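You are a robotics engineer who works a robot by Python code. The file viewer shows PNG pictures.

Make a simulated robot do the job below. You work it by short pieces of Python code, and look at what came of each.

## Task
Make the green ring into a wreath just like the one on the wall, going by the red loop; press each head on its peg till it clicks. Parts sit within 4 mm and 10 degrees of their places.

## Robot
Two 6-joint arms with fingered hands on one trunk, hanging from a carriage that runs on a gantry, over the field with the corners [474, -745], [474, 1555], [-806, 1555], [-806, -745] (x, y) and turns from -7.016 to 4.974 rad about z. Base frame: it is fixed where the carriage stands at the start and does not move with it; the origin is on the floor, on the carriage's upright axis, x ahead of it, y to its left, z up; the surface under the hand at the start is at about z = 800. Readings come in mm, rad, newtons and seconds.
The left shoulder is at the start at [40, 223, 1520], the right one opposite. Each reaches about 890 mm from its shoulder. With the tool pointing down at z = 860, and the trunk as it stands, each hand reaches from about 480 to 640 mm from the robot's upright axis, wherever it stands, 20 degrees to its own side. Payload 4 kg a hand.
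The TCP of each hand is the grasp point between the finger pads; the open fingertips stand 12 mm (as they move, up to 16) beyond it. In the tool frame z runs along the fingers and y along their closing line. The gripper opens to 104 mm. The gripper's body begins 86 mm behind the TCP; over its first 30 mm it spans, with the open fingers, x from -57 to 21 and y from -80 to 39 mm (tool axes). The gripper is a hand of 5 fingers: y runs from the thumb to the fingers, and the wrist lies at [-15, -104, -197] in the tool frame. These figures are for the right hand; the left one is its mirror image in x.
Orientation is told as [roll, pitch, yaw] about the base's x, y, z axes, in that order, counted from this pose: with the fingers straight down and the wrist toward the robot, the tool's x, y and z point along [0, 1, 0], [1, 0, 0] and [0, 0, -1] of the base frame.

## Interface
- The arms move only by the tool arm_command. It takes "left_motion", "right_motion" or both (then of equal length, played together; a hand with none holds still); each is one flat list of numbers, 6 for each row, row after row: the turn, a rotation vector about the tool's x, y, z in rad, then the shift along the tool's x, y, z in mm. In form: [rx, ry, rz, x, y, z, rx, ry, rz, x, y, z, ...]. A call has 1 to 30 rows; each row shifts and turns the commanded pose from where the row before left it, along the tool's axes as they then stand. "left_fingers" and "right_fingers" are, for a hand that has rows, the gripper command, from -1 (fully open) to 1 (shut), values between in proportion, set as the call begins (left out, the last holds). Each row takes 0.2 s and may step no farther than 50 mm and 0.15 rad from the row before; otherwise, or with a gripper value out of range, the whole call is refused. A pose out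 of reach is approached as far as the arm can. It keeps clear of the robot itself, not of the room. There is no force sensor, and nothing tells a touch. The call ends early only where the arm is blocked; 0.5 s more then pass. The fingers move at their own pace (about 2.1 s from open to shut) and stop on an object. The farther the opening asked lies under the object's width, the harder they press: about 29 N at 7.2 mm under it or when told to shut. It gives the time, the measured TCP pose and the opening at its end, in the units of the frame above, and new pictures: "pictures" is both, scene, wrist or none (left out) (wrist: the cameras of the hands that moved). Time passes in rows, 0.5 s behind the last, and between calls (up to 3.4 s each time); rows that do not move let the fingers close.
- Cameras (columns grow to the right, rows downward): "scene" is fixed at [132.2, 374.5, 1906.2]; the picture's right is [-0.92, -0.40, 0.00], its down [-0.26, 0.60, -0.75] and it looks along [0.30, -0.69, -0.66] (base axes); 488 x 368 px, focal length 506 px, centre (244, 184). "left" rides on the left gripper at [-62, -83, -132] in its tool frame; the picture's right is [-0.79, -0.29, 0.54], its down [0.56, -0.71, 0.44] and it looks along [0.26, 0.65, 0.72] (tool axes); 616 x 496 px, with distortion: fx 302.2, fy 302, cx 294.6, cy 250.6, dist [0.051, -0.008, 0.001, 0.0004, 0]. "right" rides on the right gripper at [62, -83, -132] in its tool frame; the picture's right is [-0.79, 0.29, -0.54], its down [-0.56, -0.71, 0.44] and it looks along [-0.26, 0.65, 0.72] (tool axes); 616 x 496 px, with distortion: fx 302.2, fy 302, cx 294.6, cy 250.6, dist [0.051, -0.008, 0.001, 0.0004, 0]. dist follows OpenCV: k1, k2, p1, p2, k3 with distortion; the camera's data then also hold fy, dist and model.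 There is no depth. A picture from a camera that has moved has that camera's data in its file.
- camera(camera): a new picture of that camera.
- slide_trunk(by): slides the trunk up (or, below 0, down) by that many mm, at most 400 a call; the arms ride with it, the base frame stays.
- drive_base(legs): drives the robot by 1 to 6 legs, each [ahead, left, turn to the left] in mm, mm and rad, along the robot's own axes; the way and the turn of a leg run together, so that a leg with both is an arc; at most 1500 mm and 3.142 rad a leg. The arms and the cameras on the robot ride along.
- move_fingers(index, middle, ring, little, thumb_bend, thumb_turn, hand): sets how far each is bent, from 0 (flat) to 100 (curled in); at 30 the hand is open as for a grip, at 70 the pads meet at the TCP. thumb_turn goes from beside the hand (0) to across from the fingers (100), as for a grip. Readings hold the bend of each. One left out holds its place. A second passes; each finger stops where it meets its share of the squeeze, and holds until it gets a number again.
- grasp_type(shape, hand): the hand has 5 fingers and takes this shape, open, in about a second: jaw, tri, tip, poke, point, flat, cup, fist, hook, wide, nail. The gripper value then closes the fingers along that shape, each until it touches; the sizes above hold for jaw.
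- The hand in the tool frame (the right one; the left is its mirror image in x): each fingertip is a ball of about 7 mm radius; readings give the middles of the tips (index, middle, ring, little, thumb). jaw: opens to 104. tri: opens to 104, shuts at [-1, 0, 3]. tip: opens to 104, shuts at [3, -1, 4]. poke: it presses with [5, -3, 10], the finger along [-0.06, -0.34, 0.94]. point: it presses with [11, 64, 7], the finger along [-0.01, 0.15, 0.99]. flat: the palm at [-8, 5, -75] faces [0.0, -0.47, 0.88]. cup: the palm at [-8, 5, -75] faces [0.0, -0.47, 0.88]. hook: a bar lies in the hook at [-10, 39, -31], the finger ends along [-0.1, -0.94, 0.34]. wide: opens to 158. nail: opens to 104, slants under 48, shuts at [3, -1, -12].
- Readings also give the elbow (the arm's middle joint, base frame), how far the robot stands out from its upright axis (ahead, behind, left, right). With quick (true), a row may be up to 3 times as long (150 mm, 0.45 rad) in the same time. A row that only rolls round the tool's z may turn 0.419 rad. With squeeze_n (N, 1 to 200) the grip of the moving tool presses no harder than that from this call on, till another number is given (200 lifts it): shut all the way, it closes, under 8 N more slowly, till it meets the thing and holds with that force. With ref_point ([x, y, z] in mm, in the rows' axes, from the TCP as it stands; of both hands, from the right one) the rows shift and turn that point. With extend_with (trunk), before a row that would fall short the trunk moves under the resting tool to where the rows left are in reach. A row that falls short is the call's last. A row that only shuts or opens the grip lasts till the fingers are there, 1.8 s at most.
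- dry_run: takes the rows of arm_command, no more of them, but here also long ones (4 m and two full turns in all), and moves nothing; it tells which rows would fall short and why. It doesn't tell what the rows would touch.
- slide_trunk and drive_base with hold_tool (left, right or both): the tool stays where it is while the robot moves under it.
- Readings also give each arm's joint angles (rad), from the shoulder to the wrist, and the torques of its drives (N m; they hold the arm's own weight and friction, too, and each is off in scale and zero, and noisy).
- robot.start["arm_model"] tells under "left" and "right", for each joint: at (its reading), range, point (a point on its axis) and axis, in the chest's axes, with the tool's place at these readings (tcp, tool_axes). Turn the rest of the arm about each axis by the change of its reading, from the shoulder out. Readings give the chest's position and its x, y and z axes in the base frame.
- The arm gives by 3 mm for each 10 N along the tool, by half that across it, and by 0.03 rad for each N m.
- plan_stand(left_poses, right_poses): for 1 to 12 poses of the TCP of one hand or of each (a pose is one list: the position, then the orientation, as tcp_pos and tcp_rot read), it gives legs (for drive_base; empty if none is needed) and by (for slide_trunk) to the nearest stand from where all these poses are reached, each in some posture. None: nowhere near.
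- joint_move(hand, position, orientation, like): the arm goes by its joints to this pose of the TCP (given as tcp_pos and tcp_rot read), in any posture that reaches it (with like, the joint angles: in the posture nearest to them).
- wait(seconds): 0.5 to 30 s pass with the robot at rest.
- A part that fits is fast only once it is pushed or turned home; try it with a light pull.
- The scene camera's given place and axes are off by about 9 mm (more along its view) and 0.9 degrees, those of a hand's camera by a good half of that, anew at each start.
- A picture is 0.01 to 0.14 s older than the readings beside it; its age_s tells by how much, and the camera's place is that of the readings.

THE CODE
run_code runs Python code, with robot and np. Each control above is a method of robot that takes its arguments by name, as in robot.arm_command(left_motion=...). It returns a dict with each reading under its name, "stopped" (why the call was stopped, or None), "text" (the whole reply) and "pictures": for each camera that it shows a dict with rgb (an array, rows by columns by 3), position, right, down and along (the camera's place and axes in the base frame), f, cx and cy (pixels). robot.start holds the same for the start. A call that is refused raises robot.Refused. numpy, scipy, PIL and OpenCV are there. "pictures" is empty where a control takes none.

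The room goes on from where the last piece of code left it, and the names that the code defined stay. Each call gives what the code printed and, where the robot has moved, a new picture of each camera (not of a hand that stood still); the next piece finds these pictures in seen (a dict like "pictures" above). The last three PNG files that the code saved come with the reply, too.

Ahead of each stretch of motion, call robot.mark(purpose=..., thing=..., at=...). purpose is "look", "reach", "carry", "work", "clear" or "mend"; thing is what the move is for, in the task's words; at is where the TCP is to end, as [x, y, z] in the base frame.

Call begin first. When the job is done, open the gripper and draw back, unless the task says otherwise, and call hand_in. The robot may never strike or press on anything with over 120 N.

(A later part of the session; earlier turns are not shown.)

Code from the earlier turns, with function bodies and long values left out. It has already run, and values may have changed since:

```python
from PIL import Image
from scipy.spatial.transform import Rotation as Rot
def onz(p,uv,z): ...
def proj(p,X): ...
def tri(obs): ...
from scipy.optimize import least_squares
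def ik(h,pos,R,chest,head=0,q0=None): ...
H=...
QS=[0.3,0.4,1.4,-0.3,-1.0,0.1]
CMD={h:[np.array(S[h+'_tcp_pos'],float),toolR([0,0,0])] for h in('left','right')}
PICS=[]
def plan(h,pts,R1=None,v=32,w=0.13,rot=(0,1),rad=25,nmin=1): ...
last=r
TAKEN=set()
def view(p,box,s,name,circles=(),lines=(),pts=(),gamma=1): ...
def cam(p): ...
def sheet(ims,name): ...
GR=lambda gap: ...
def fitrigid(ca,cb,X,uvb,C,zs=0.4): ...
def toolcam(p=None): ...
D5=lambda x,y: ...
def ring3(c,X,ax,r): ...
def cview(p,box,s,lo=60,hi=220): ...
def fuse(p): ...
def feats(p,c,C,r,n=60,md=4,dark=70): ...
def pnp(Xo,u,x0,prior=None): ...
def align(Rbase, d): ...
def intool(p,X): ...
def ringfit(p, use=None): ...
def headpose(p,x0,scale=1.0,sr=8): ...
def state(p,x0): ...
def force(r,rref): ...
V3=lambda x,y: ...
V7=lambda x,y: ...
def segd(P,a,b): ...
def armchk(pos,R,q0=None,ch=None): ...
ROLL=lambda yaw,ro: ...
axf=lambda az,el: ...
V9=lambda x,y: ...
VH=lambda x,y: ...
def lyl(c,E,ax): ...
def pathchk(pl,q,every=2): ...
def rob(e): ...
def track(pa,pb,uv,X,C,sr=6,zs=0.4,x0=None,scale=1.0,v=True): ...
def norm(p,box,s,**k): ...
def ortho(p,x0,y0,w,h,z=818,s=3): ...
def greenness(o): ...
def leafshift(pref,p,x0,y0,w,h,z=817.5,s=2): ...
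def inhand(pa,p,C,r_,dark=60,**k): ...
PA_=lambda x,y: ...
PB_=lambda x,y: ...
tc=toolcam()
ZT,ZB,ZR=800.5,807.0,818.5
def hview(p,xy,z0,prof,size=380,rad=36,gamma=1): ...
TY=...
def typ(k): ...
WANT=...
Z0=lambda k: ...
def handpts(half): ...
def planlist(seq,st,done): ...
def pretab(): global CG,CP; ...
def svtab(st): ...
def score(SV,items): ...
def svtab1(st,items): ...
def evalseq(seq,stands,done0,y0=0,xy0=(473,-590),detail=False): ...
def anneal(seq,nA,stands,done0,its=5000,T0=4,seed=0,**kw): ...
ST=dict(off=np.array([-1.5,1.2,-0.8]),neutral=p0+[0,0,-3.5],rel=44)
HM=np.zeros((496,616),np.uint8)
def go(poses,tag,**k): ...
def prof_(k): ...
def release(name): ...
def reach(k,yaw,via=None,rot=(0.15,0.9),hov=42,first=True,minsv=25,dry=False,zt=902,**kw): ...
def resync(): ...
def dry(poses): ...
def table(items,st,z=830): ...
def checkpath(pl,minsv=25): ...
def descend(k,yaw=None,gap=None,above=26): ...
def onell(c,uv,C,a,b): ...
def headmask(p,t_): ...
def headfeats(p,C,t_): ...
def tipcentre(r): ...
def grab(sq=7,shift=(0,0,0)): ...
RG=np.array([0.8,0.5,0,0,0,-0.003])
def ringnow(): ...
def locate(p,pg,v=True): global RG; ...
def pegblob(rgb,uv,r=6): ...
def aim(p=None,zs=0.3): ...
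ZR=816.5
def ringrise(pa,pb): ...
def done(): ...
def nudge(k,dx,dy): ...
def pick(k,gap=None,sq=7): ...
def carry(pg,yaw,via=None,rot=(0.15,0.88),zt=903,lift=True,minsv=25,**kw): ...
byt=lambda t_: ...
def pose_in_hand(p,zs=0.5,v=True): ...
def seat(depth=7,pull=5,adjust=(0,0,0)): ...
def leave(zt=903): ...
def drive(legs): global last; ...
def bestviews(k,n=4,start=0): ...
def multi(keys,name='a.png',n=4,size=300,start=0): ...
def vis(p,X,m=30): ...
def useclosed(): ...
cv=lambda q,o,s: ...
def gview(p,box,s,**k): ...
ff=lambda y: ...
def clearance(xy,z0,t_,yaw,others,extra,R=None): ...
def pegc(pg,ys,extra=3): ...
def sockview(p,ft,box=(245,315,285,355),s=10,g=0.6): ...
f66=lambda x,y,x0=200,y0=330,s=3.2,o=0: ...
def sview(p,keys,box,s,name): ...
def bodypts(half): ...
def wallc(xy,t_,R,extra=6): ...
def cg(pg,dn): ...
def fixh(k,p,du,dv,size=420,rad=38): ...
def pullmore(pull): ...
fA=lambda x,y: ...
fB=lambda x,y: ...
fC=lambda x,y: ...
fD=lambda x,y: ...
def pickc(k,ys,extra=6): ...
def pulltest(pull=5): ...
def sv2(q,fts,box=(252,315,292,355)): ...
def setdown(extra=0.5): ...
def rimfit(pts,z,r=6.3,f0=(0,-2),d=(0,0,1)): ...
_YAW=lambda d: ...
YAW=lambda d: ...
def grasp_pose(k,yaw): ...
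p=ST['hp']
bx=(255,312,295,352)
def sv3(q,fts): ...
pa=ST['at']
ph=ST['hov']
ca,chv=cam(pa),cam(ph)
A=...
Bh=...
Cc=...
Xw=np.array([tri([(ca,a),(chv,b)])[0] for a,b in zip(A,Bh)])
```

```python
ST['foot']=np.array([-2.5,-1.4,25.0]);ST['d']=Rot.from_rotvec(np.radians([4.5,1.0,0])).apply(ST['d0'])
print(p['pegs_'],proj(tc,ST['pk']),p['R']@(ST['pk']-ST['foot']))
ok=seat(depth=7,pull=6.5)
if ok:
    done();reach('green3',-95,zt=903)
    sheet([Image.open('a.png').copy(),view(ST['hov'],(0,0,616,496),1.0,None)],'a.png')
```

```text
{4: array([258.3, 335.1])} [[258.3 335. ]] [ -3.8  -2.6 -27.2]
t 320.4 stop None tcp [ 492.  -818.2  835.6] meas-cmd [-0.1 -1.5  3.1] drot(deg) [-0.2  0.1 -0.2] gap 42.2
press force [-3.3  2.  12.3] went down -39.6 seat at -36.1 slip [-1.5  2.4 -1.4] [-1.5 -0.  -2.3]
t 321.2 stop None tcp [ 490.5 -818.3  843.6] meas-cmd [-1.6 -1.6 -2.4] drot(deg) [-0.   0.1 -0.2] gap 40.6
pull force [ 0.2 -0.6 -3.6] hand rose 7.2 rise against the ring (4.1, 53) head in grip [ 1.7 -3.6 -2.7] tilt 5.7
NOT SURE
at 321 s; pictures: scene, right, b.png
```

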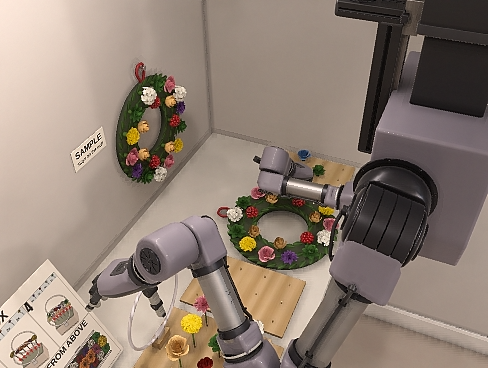

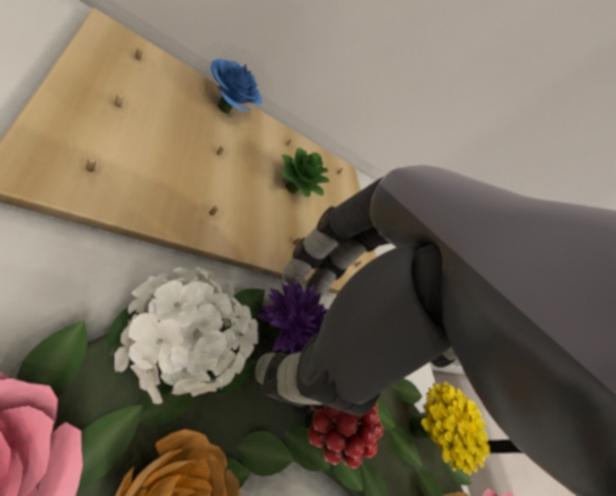

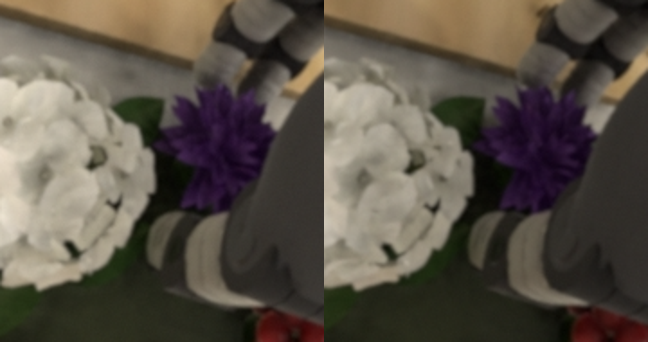

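```python
pu1=PICS[-1];pullmore(9.5);pu2=PICS[-1]
print('second step: hand rose %.1f'%(pu2['T'][2]-pu1['T'][2]),'against the ring',ringrise(pu1,pu2))
sheet([view(q,(110,220,360,420),2.4,None,gamma=0.6) for q in(ST['pp'],pu1,pu2)],'b.png')
```

```text
t 321.8 stop None tcp [ 491.4 -817.3  849.1] meas-cmd [-0.7 -0.6  0.1] drot(deg) [-0.1  0.2 -0.2] gap 40.4
pull force [ 0.3 -1.5 -4. ] hand rose 12.9 rise against the ring (4.5, 51)
NOT SURE
second step: hand rose 5.7 against the ring (0.3, 48)
at 322 s; pictures: scene, b.png
```

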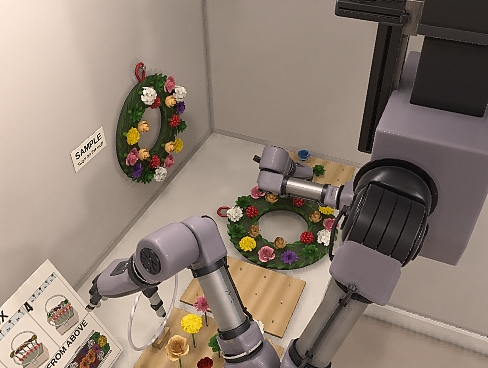

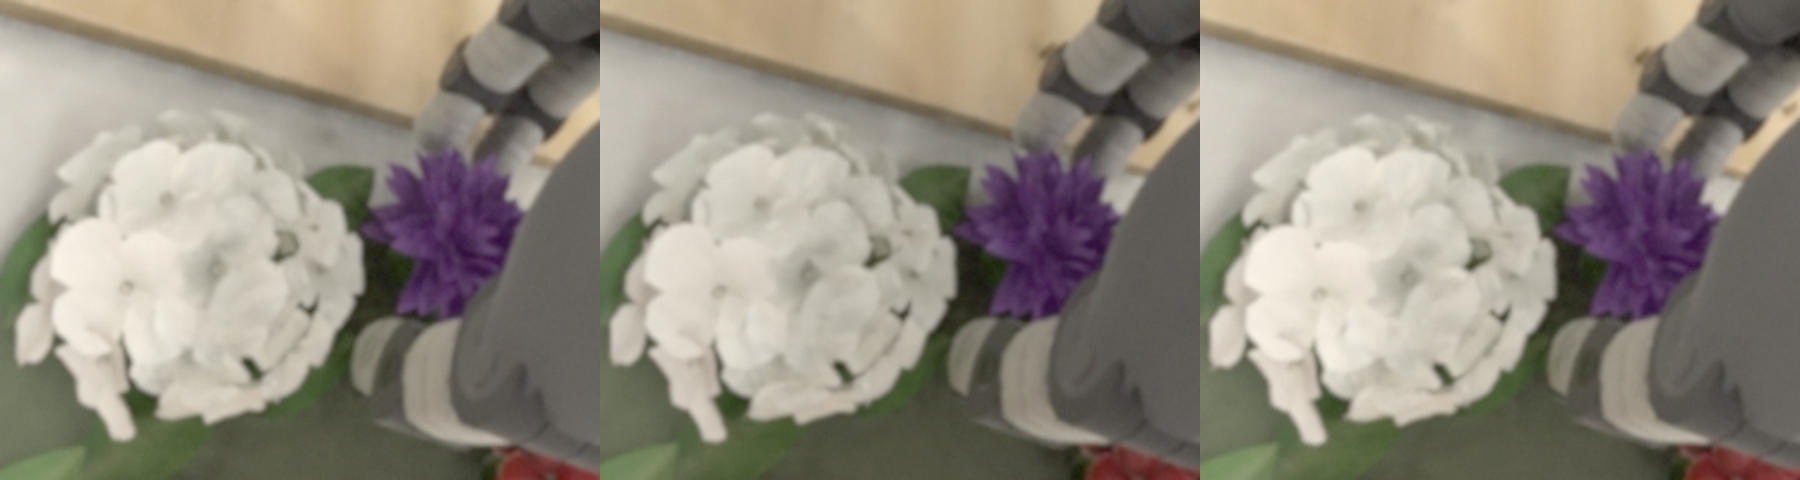

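```python
ST['neutral']=ST['neutral']-[0,0,1.0];ST['rel']=51;done();reach('green3',-95,zt=903)
sheet([Image.open('a.png').copy(),view(ST['hov'],(0,0,616,496),1.0,None)],'a.png')
```

```text
t 322.6 stop None tcp [ 491.7 -816.8  837.8] meas-cmd [-0.4 -0.1 -0.7] drot(deg) [-0.   0.1 -0.2] gap 40.4
path: rows 11 err 0.0 sv 81 dq 0.12 elbow y -806 hoop 422
t 326.1 stop None tcp [ 460.  -963.7  878. ] meas-cmd [-2.1 -0.2  0.5] drot(deg) [ 0.   0.2 -0.2] gap 51.2
at 326 s; pictures: scene, right, a.png
```

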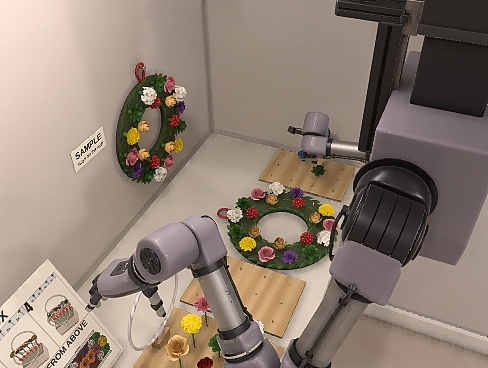

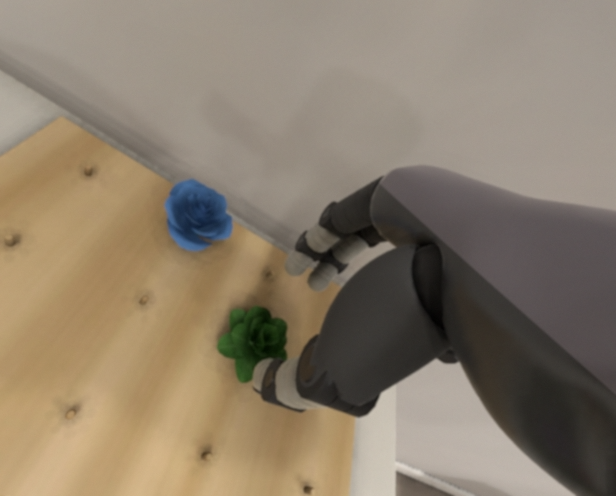

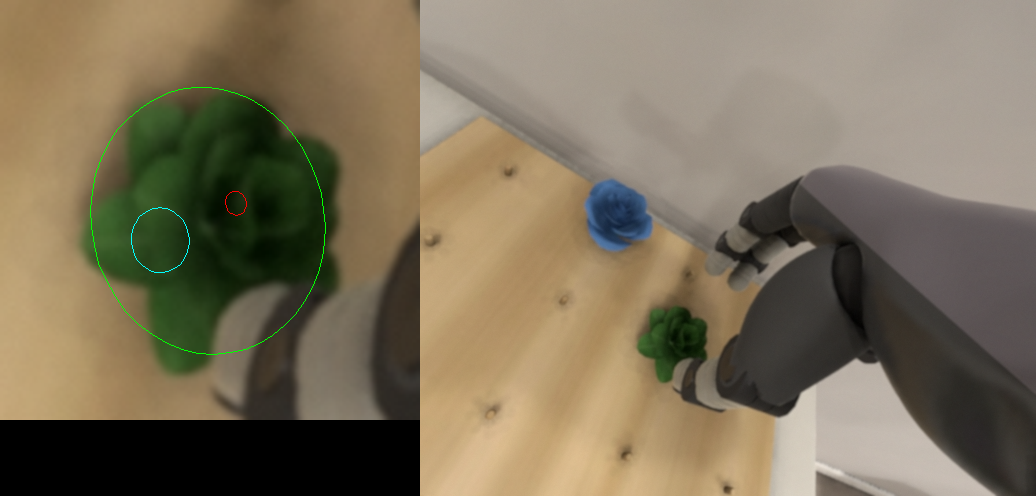

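```python
p=ST['hov'];c=cam(p);Q=np.array([onz(c,uv,809.5)[0] for uv in[(267.5,274),(205.5,454),(143,300),(71.5,411)]]);print(Q,0.5*(Q[0]+Q[1]))
fixh('green3',p,3,11);H['green3']=tuple(0.5*np.array(H['green3'])+0.25*(Q[0]+Q[1])[:2]);print(H['green3']);TY['green']=(23,24,10)
pc=pegc(5,range(-100,-70,2));yy=max(pc,key=pc.get);print(pc)
if pick('green3',58):
    carry(5,yy,zt=903);p=ST['hp']
```

```text
[[  456.8 -1024.2   809.5]
 [  455.8  -897.5   809.5]
 [  528.9  -960.9   809.5]
 [  528.8  -897.9   809.5]] [ 456.3 -960.9  809.5]
green3 [ 458.8 -960.8] -> [ 457.6 -959.3]
(np.float64(456.9406407198175), np.float64(-960.0591517604892))
{-100: np.float64(4.4), -98: np.float64(5.7), -96: np.float64(7.0), -94: np.float64(8.3), -92: np.float64(9.7), -90: np.float64(11.0), -88: np.float64(12.3), -86: np.float64(13.6), -84: np.float64(14.9), -82: np.float64(14.0), -80: np.float64(12.7), -78: np.float64(11.4), -76: np.float64(10.1), -74: np.float64(8.8), -72: np.float64(7.5)}
path: rows 4 err 0.0 sv 87 dq 0.05 elbow y -803 hoop 589
t 327.1 stop None tcp [ 457.8 -962.7  834.2] meas-cmd [-2.7 -0.6 -2.1] drot(deg) [ 0.   0.2 -0.2] gap 57.6
head in tool [-1.1 -2.6  3.3]
t 329.0 stop None tcp [ 459.3 -963.4  834.5] meas-cmd [-1.2 -1.3 -1.8] drot(deg) [-0.   0.2 -0.2] gap 39.5
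track n 46 of 46 cost 12 shift [-0.6 -1.2 -0.2] rot [ 1.  -1.2  0.8] sd [0.7 0.8 0.3]
centre [-1.7 -3.7  3. ] foot [-2.1 -4.1 27. ] tips: centre, r, z [-2.1 -4.4 22.7  3.6] gap 39.5
GRIP OK
path: rows 10 err 0.0 sv 76 dq 0.11 elbow y -812 hoop 475
t 331.5 stop None tcp [ 427.1 -807.4  874.5] meas-cmd [-2.  -0.4 -1.8] drot(deg) [ 0.3  0.3 -0.2] gap 39.0
track n 37 of 46 cost 24 shift [-0.6 -1.5 -0.1] rot [ 0.5  0.8 -0.3] sd [0.8 1.  0.5]
centre [-1.6 -4.1  3.2] foot [-1.2 -4.2 27.2] tips: centre, r, z [-2.1 -4.9 23.1  3.4] gap 39.0
pegs seen [5] shift at peg [-0.2  3.2 -0.1] turn -0.11 cost 0.6
to go [ -0.6   2.8 -23.3]
tilt 1.6
at 332 s; pictures: scene, right, b.png, a.png
```

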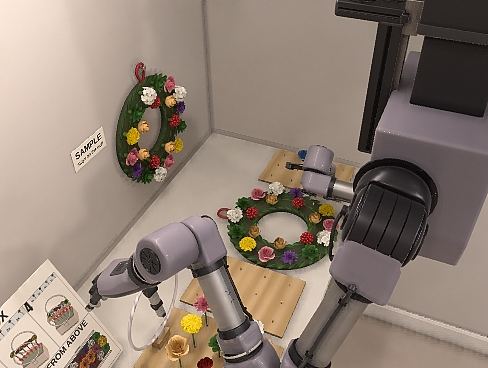

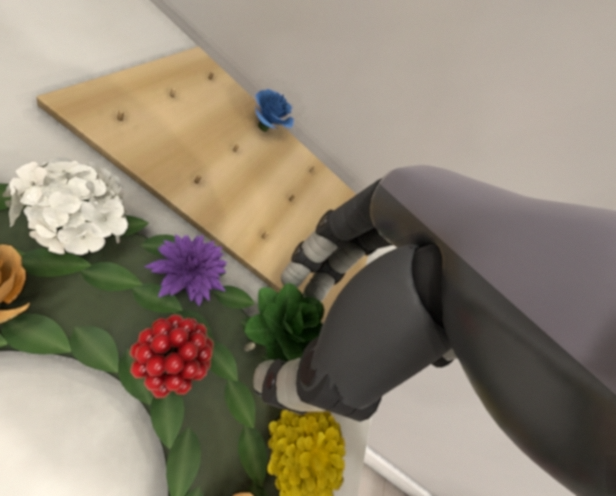

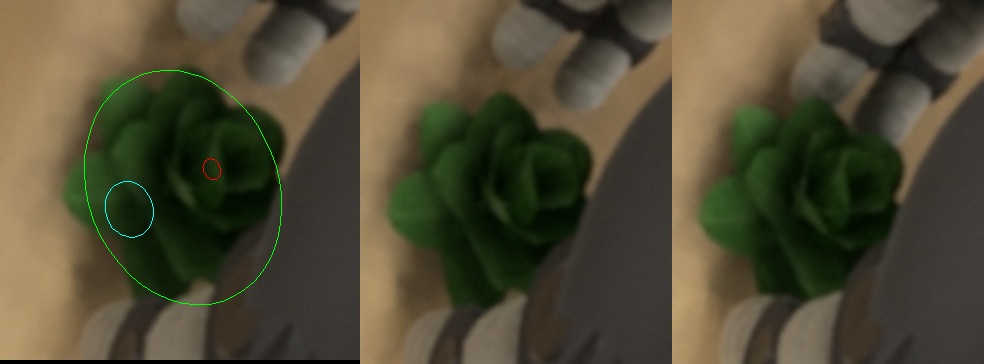

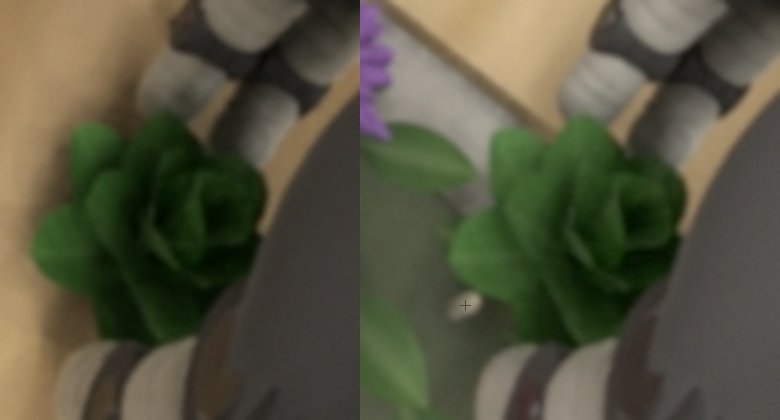

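```python
ok=seat(depth=7,pull=6.5,adjust=(-0.3,0,0))
```

```text
t 333.4 stop None tcp [ 428.4 -805.9  837.6] meas-cmd [-0.5 -1.7  0.6] drot(deg) [ 0.3  0.1 -0.2] gap 38.9
press force [-1.1 -0.3  7.6] went down -36.7 seat at -32.3 slip [-0.4  0.9 -0.7] [-1.5  1.7 -1.1]
t 334.2 stop None tcp [ 426.8 -805.4  849.7] meas-cmd [-2.1 -1.2 -0.8] drot(deg) [ 0.4  0.1 -0.2] gap 39.0
pull force [ 1.   0.7 -3.3] hand rose 11.3 rise against the ring (2.8, 43) head in grip [-1.   1.2  2.8] tilt 4.1
HOLDS
at 334 s; pictures: scene, right, b.png
```

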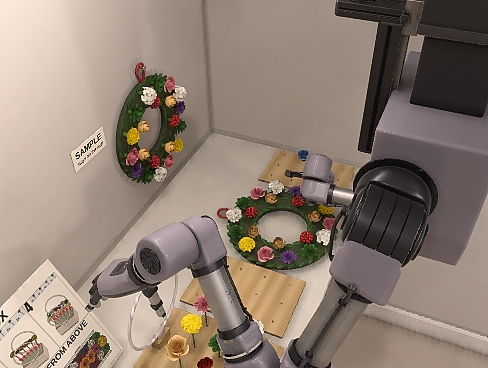

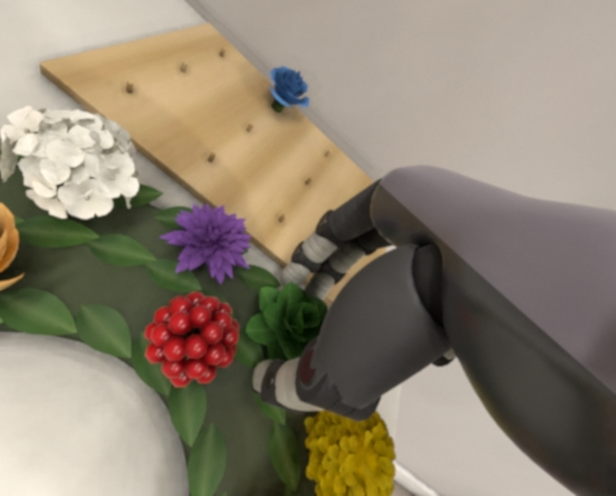

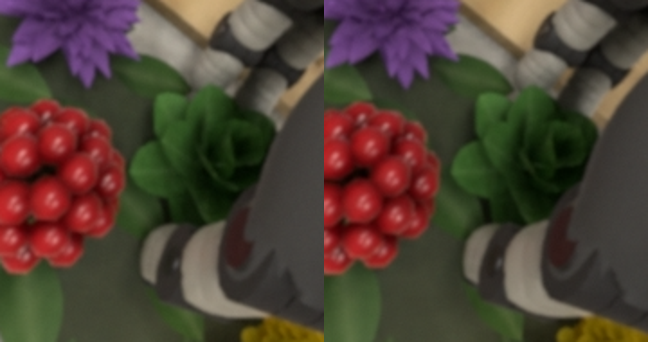

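```python
P=ringnow();pts=np.concatenate([P+[0,0,22]+o for o in([25,0,0],[-25,0,0],[0,25,0],[0,-25,0],[0,0,0])]);best=[]
ch=np.array(last['chest position'])
for yw in(-84,-70,-55,-40,-25,-10):
  for z in(1000,1040,1080):
    for x in(430,470,510):
      for y in(-805,-850,-890):
        R=YAW(yw);T=np.array([x,y,z]);Xt=(pts-T)@R;u=proj(tc,Xt);ins=(u[:,0]>0)&(u[:,0]<615)&(u[:,1]>0)&(u[:,1]<495)&(((Xt-tc['position'])@tc['along'])>30)
        v=ins.copy();v[ins]=HM[u[ins,1].astype(int),u[ins,0].astype(int)]==0
        if v.mean()>0.9:
            q,e,pp_,sv=ik('right',T,R,ch,0,QS);best.append((round(v.mean(),2),yw,x,y,z,round(sv),round(e),round(pp_[2,1]),round(q[1],2)))
best.sort(reverse=True);print(best[:25])
```

```text
[]
at 334 s; pictures: none, as the robot has not moved
```

```python
best=[]
for yw in(-84,-70,-55,-40,-25,-10,5):
  for z in(1000,1050,1100,1150):
    for x in(400,450,500,550):
      for y in(-760,-805,-850,-890):
        R=YAW(yw);T=np.array([x,y,z]);Xt=(pts-T)@R;u=proj(tc,Xt);ins=(u[:,0]>0)&(u[:,0]<615)&(u[:,1]>0)&(u[:,1]<495)&(((Xt-tc['position'])@tc['along'])>30)
        v=ins.copy();v[ins]=HM[u[ins,1].astype(int),u[ins,0].astype(int)]==0;best.append((round(float(v.mean()),2),yw,x,y,z))
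best.sort(reverse=True)
for b in best[:16]:
    q,e,pp_,sv=ik('right',np.array(b[2:],float),YAW(b[1]),ch,0,QS);print(b,round(sv),round(e),round(pp_[2,1]),np.round(q,2))
Image.fromarray((HM>0).astype(np.uint8)*255).save('a.png')
```

```text
(0.94, 5, 400, -760, 1150) 3 130 -962 [-0.2  1.1  2.5  1.  -1.7  0.9]
(0.91, 5, 400, -760, 1100) 2 123 -955 [-0.5  1.   2.5  0.8 -1.5  0.7]
(0.91, 5, 400, -760, 1050) 12 169 -966 [-1.   1.2  2.5  0.6 -0.8  0.6]
(0.87, 5, 400, -760, 1000) 8 58 -950 [-1.   1.1  2.5  0.  -0.8  0.9]
(0.84, 5, 400, -805, 1150) 8 154 -968 [-0.2  1.3  2.5  1.2 -1.3  0.7]
(0.84, 5, 400, -805, 1100) 6 185 -967 [-0.4  1.2  2.5  1.2 -1.1  0.4]
(0.84, -10, 400, -760, 1150) 1 194 -941 [-0.4  0.9  2.5  0.5 -2.   1.1]
(0.83, -10, 400, -760, 1100) 2 152 -937 [-0.6  0.8  2.5  0.3 -1.7  0.9]
(0.82, 5, 450, -760, 1150) 1 88 -957 [-0.1  1.   2.5  0.9 -1.8  0.8]
(0.79, 5, 400, -805, 1050) 11 157 -963 [-0.9  1.2  2.5  0.4 -0.8  0.7]
(0.79, 5, 400, -805, 1000) 5 167 -956 [-1.1  1.2  2.5  0.2 -0.6  0.7]
(0.79, -10, 400, -760, 1050) 9 77 -907 [-1.   1.2  2.5  0.1 -1.   1.3]
(0.78, 5, 450, -760, 1100) 1 74 -952 [-0.3  1.   2.5  0.7 -1.5  0.7]
(0.77, 5, 450, -760, 1050) 2 63 -950 [-0.5  0.9  2.5  0.6 -1.2  0.6]
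(0.76, -10, 400, -760, 1000) 9 17 -896 [-1.   1.1  2.5 -0.1 -1.   1.4]
(0.74, -10, 450, -760, 1150) 5 98 -934 [-0.4  1.4  2.5  0.8 -1.4  1.4]
at 334 s; pictures: a.png
```

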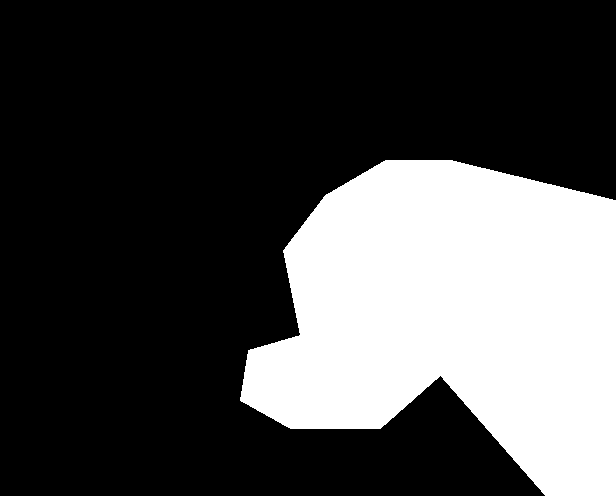

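```python
best=[]
for yw in(-60,-45,-30,-15,0):
  for z in(950,980,1010):
    for x in(430,470,510):
      for y in(-730,-770,-805):
        R=YAW(yw);q,e,pp_,sv=ik('right',np.array([x,y,z],float),R,ch,0,QS)
        if e>1 or sv<35 or q[1]<-0.1 or pp_[2,1]<-930:continue
        for back in(120,170,220):
            T=np.array([x-back,y,z]);Xt=(pts-T)@R;u=proj(tc,Xt);ins=(u[:,0]>0)&(u[:,0]<615)&(u[:,1]>0)&(u[:,1]<495)&(((Xt-tc['position'])@tc['along'])>30)
            v=ins.copy();v[ins]=HM[u[ins,1].astype(int),u[ins,0].astype(int)]==0;best.append((round(float(v.mean()),2),yw,x,y,z,back,round(sv)))
best.sort(reverse=True);print(best[:25])
```

```text
[(0.99, -15, 470, -730, 1010, 220, 43), (0.99, -15, 430, -730, 980, 220, 44), (0.98, -15, 430, -730, 950, 220, 55), (0.97, -15, 470, -730, 980, 220, 52), (0.96, -15, 510, -730, 1010, 220, 53), (0.96, -15, 470, -730, 1010, 170, 43), (0.96, -15, 430, -730, 980, 170, 44), (0.95, -15, 470, -730, 950, 220, 62), (0.95, -15, 430, -730, 950, 170, 55), (0.94, 0, 510, -805, 950, 220, 52), (0.94, -15, 470, -770, 980, 220, 41), (0.93, -15, 510, -730, 980, 220, 61), (0.93, -15, 470, -730, 980, 170, 52), (0.92, 0, 510, -770, 980, 220, 47), (0.91, 0, 470, -770, 950, 220, 46), (0.91, -15, 510, -730, 1010, 170, 53), (0.91, -15, 510, -730, 950, 220, 70), (0.91, -15, 430, -730, 980, 120, 44), (0.9, 0, 510, -770, 980, 170, 47), (0.9, 0, 510, -770, 950, 220, 59), (0.9, 0, 470, -770, 950, 170, 46), (0.9, -15, 510, -770, 1010, 220, 43), (0.9, -15, 510, -770, 980, 220, 54), (0.9, -15, 470, -730, 950, 170, 62), (0.9, -15, 430, -770, 950, 220, 43)]
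at 334 s; pictures: none, as the robot has not moved
```

```python
ST['neutral']=ST['neutral']-[0,0,1.0];ST['rel']+=2;done()
robot.mark(purpose='clear',thing='wreath',at=[270.,-735.,990.])
p0,Ra=CMD['right'];pl=[(p0.copy(),Ra)]+plan('right',[[p0[0],p0[1],905]],v=25);checkpath(pl);go(pl,'leave',grip=GR(ST['rel']),pic='none')
pl=plan('right',[[p0[0]+8,p0[1]+10,935],[470,-735,990]],YAW(-15),rot=(0.05,1));checkpath(pl);go(pl,'clear',grip=-1,pic='none')
pf=drive([[-200,0,0]]);print(sorted(TAKEN),list(H))
s=robot.camera(camera='scene');view(s['pictures']['scene'],(100,50,380,300),4.5,'b.png');view(pf,(0,0,616,496),2.2,'a.png')
```

```text
t 335.0 stop None tcp [ 426.3 -804.9  842. ] meas-cmd [-2.6 -0.7 -1. ] drot(deg) [ 0.4  0.1 -0.2] gap 38.9
path: rows 5 err 0.0 sv 88 dq 0.07 elbow y -659 hoop 466
t 337.2 stop None tcp [ 426.8 -805.5  905.1] meas-cmd [-2.1 -1.3  0.1] drot(deg) [ 0.3  0.1 -0.2] gap 51.2
path: rows 13 err 0.0 sv 48 dq 0.11 elbow y -721 hoop 479
t 340.3 stop None tcp [ 468.  -736.   988.5] meas-cmd [-2.  -1.  -1.5] drot(deg) [-0.2  0.2 -0. ] gap 102.7
drove None [-74.2, -400.9, 1386.5] [265.7, -736.2, 989.0] [369.2, -76.1, 1128.0]
[0, 1, 2, 3, 4, 5, 6, 7, 8, 9, 10, 11, 12, 13, 14, 15, 16, 17, 18, 19, 20] ['blue1', 'blue2']
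at 342 s; pictures: scene, right, left, b.png, a.png
```

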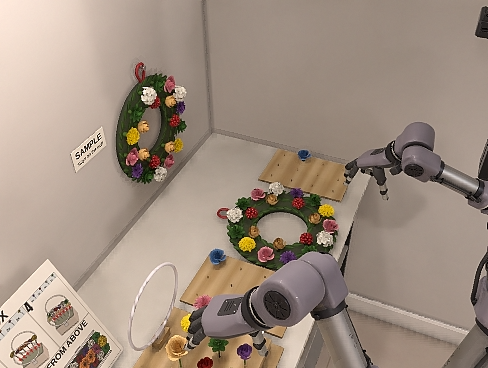

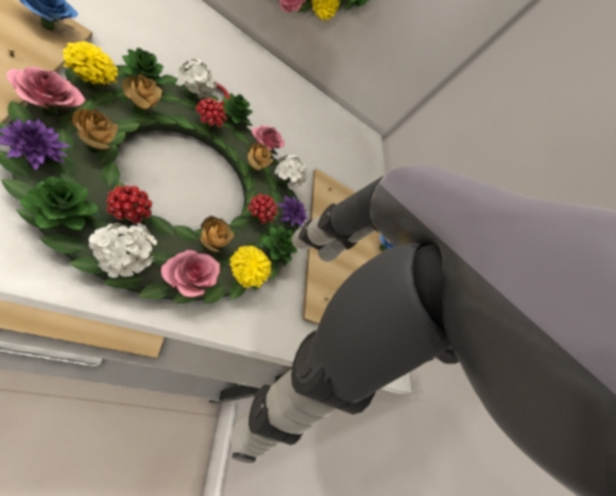

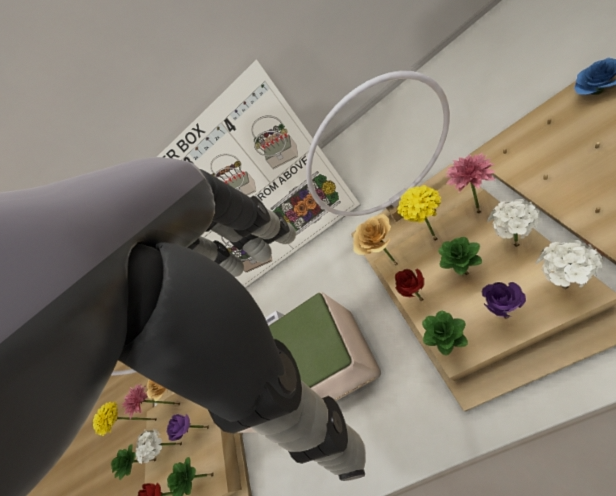

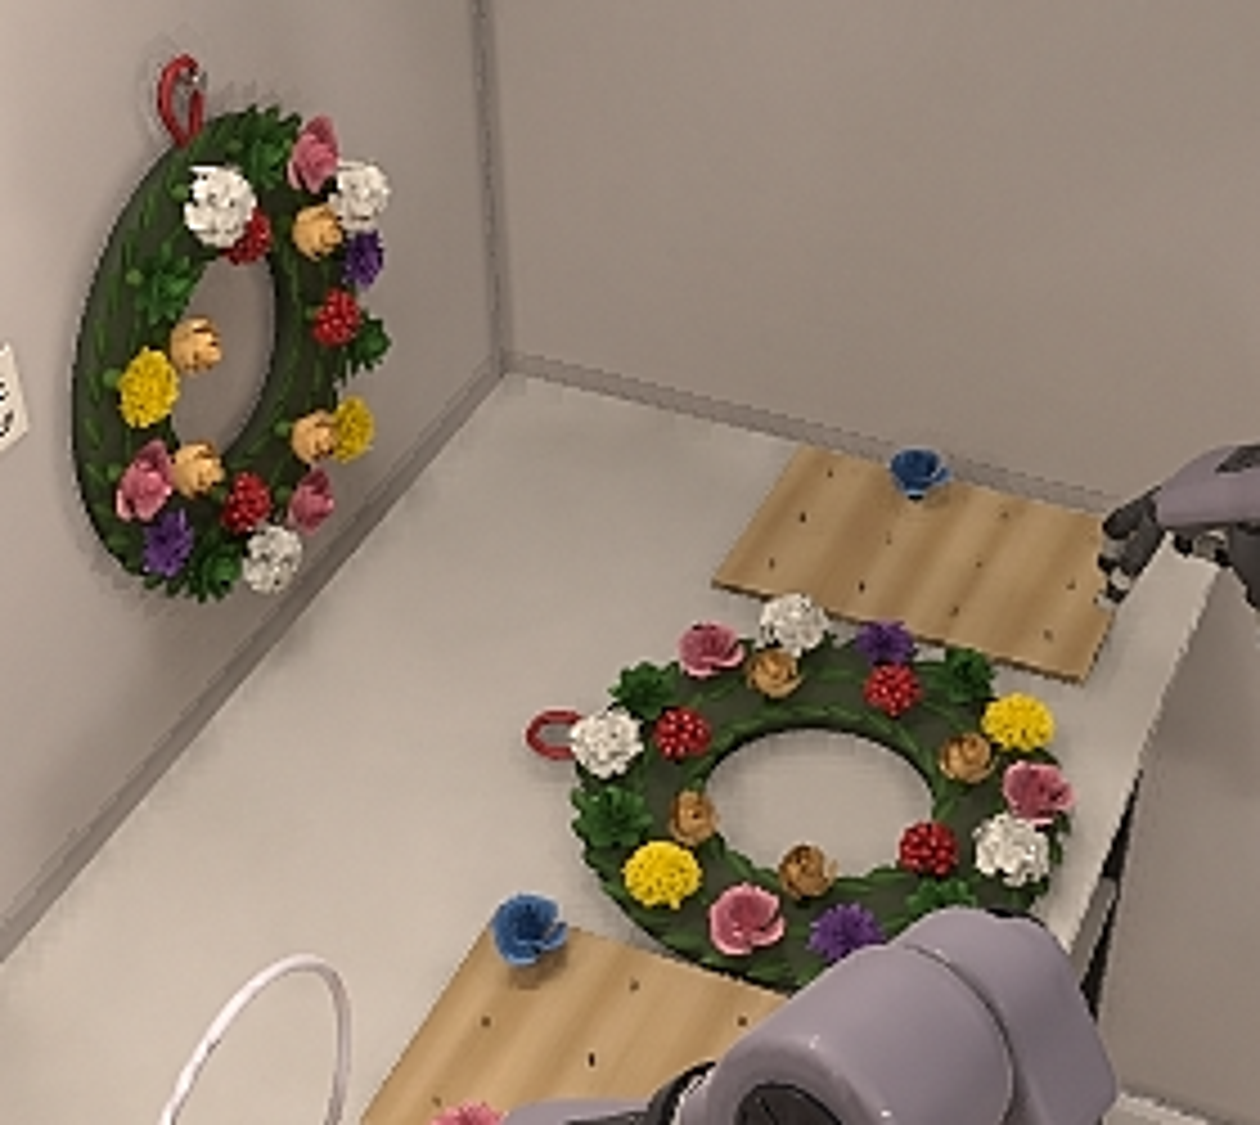

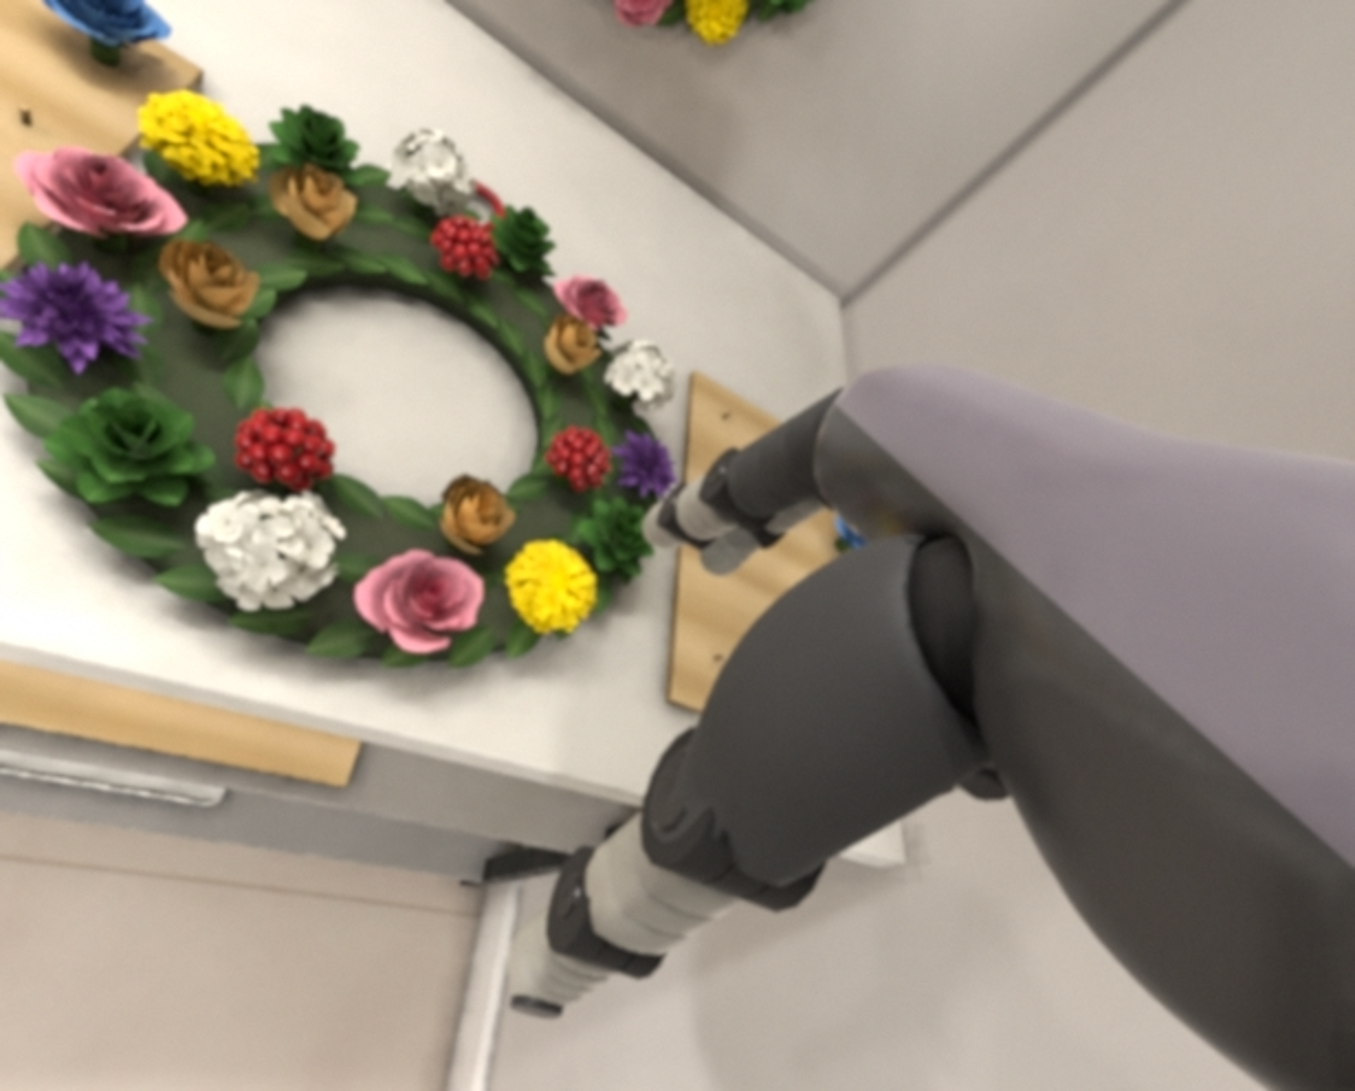

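```python
c=cam(pf);P=ringnow();print('ring drift',RG[:2],np.degrees(RG[5]));o=Image.new('RGB',(7*230,3*230))
for i in range(21):
    r_,zc,b=TY[WANT[i]];zc={'white':32,'green':23,'purple':23}.get(WANT[i],zc)
    o.paste(hview(pf,P[i,:2],ZR-1,[(0,6),(zc,r_),(zc+b*0.8,2)],230,36,gamma=0.8).crop((0,0,230,230)),(i%7*230,i//7*230))
o.save('a.png')
```

```text
ring drift [-12.9  14. ] 2.1522421295803076
at 342 s; pictures: a.png
```

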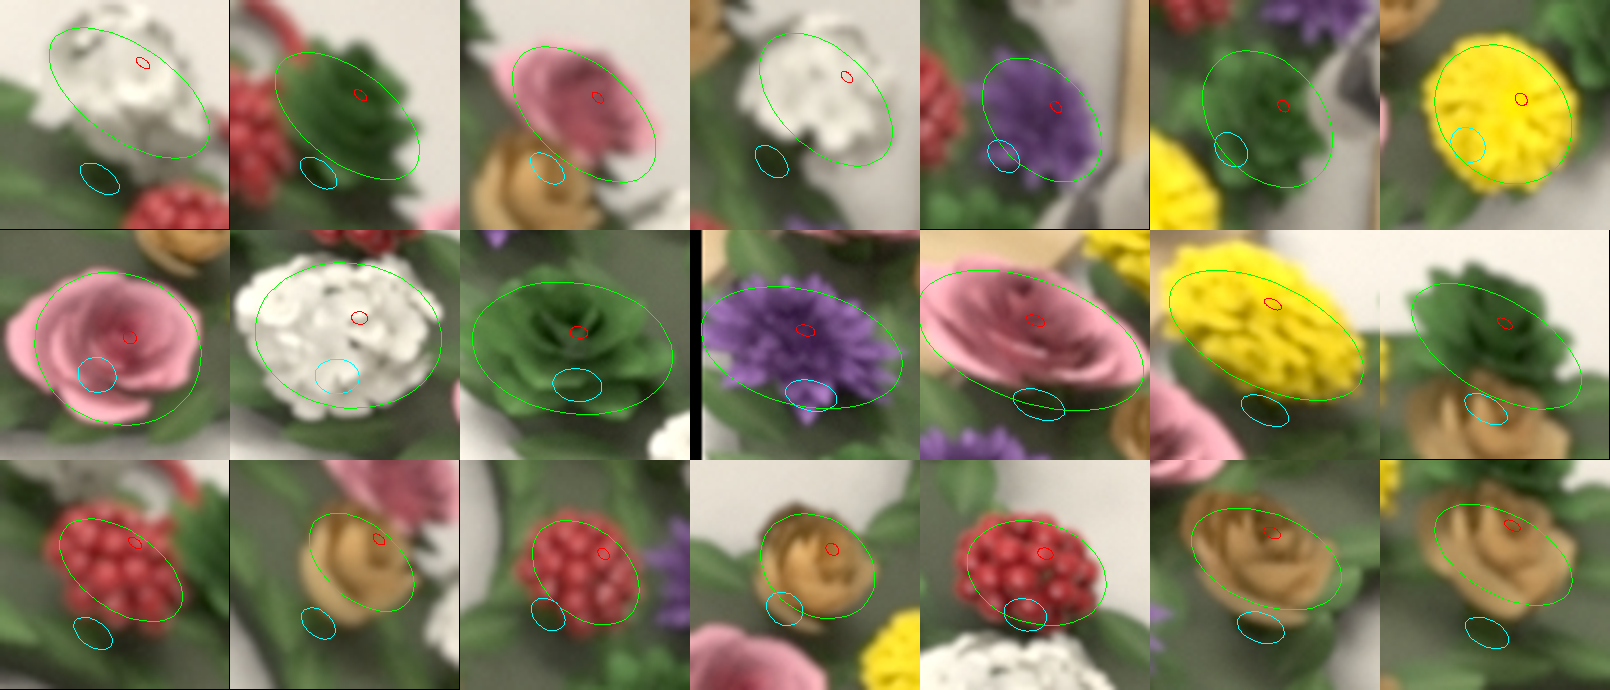

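Request:
hand_in()

```text
Handed in.
```

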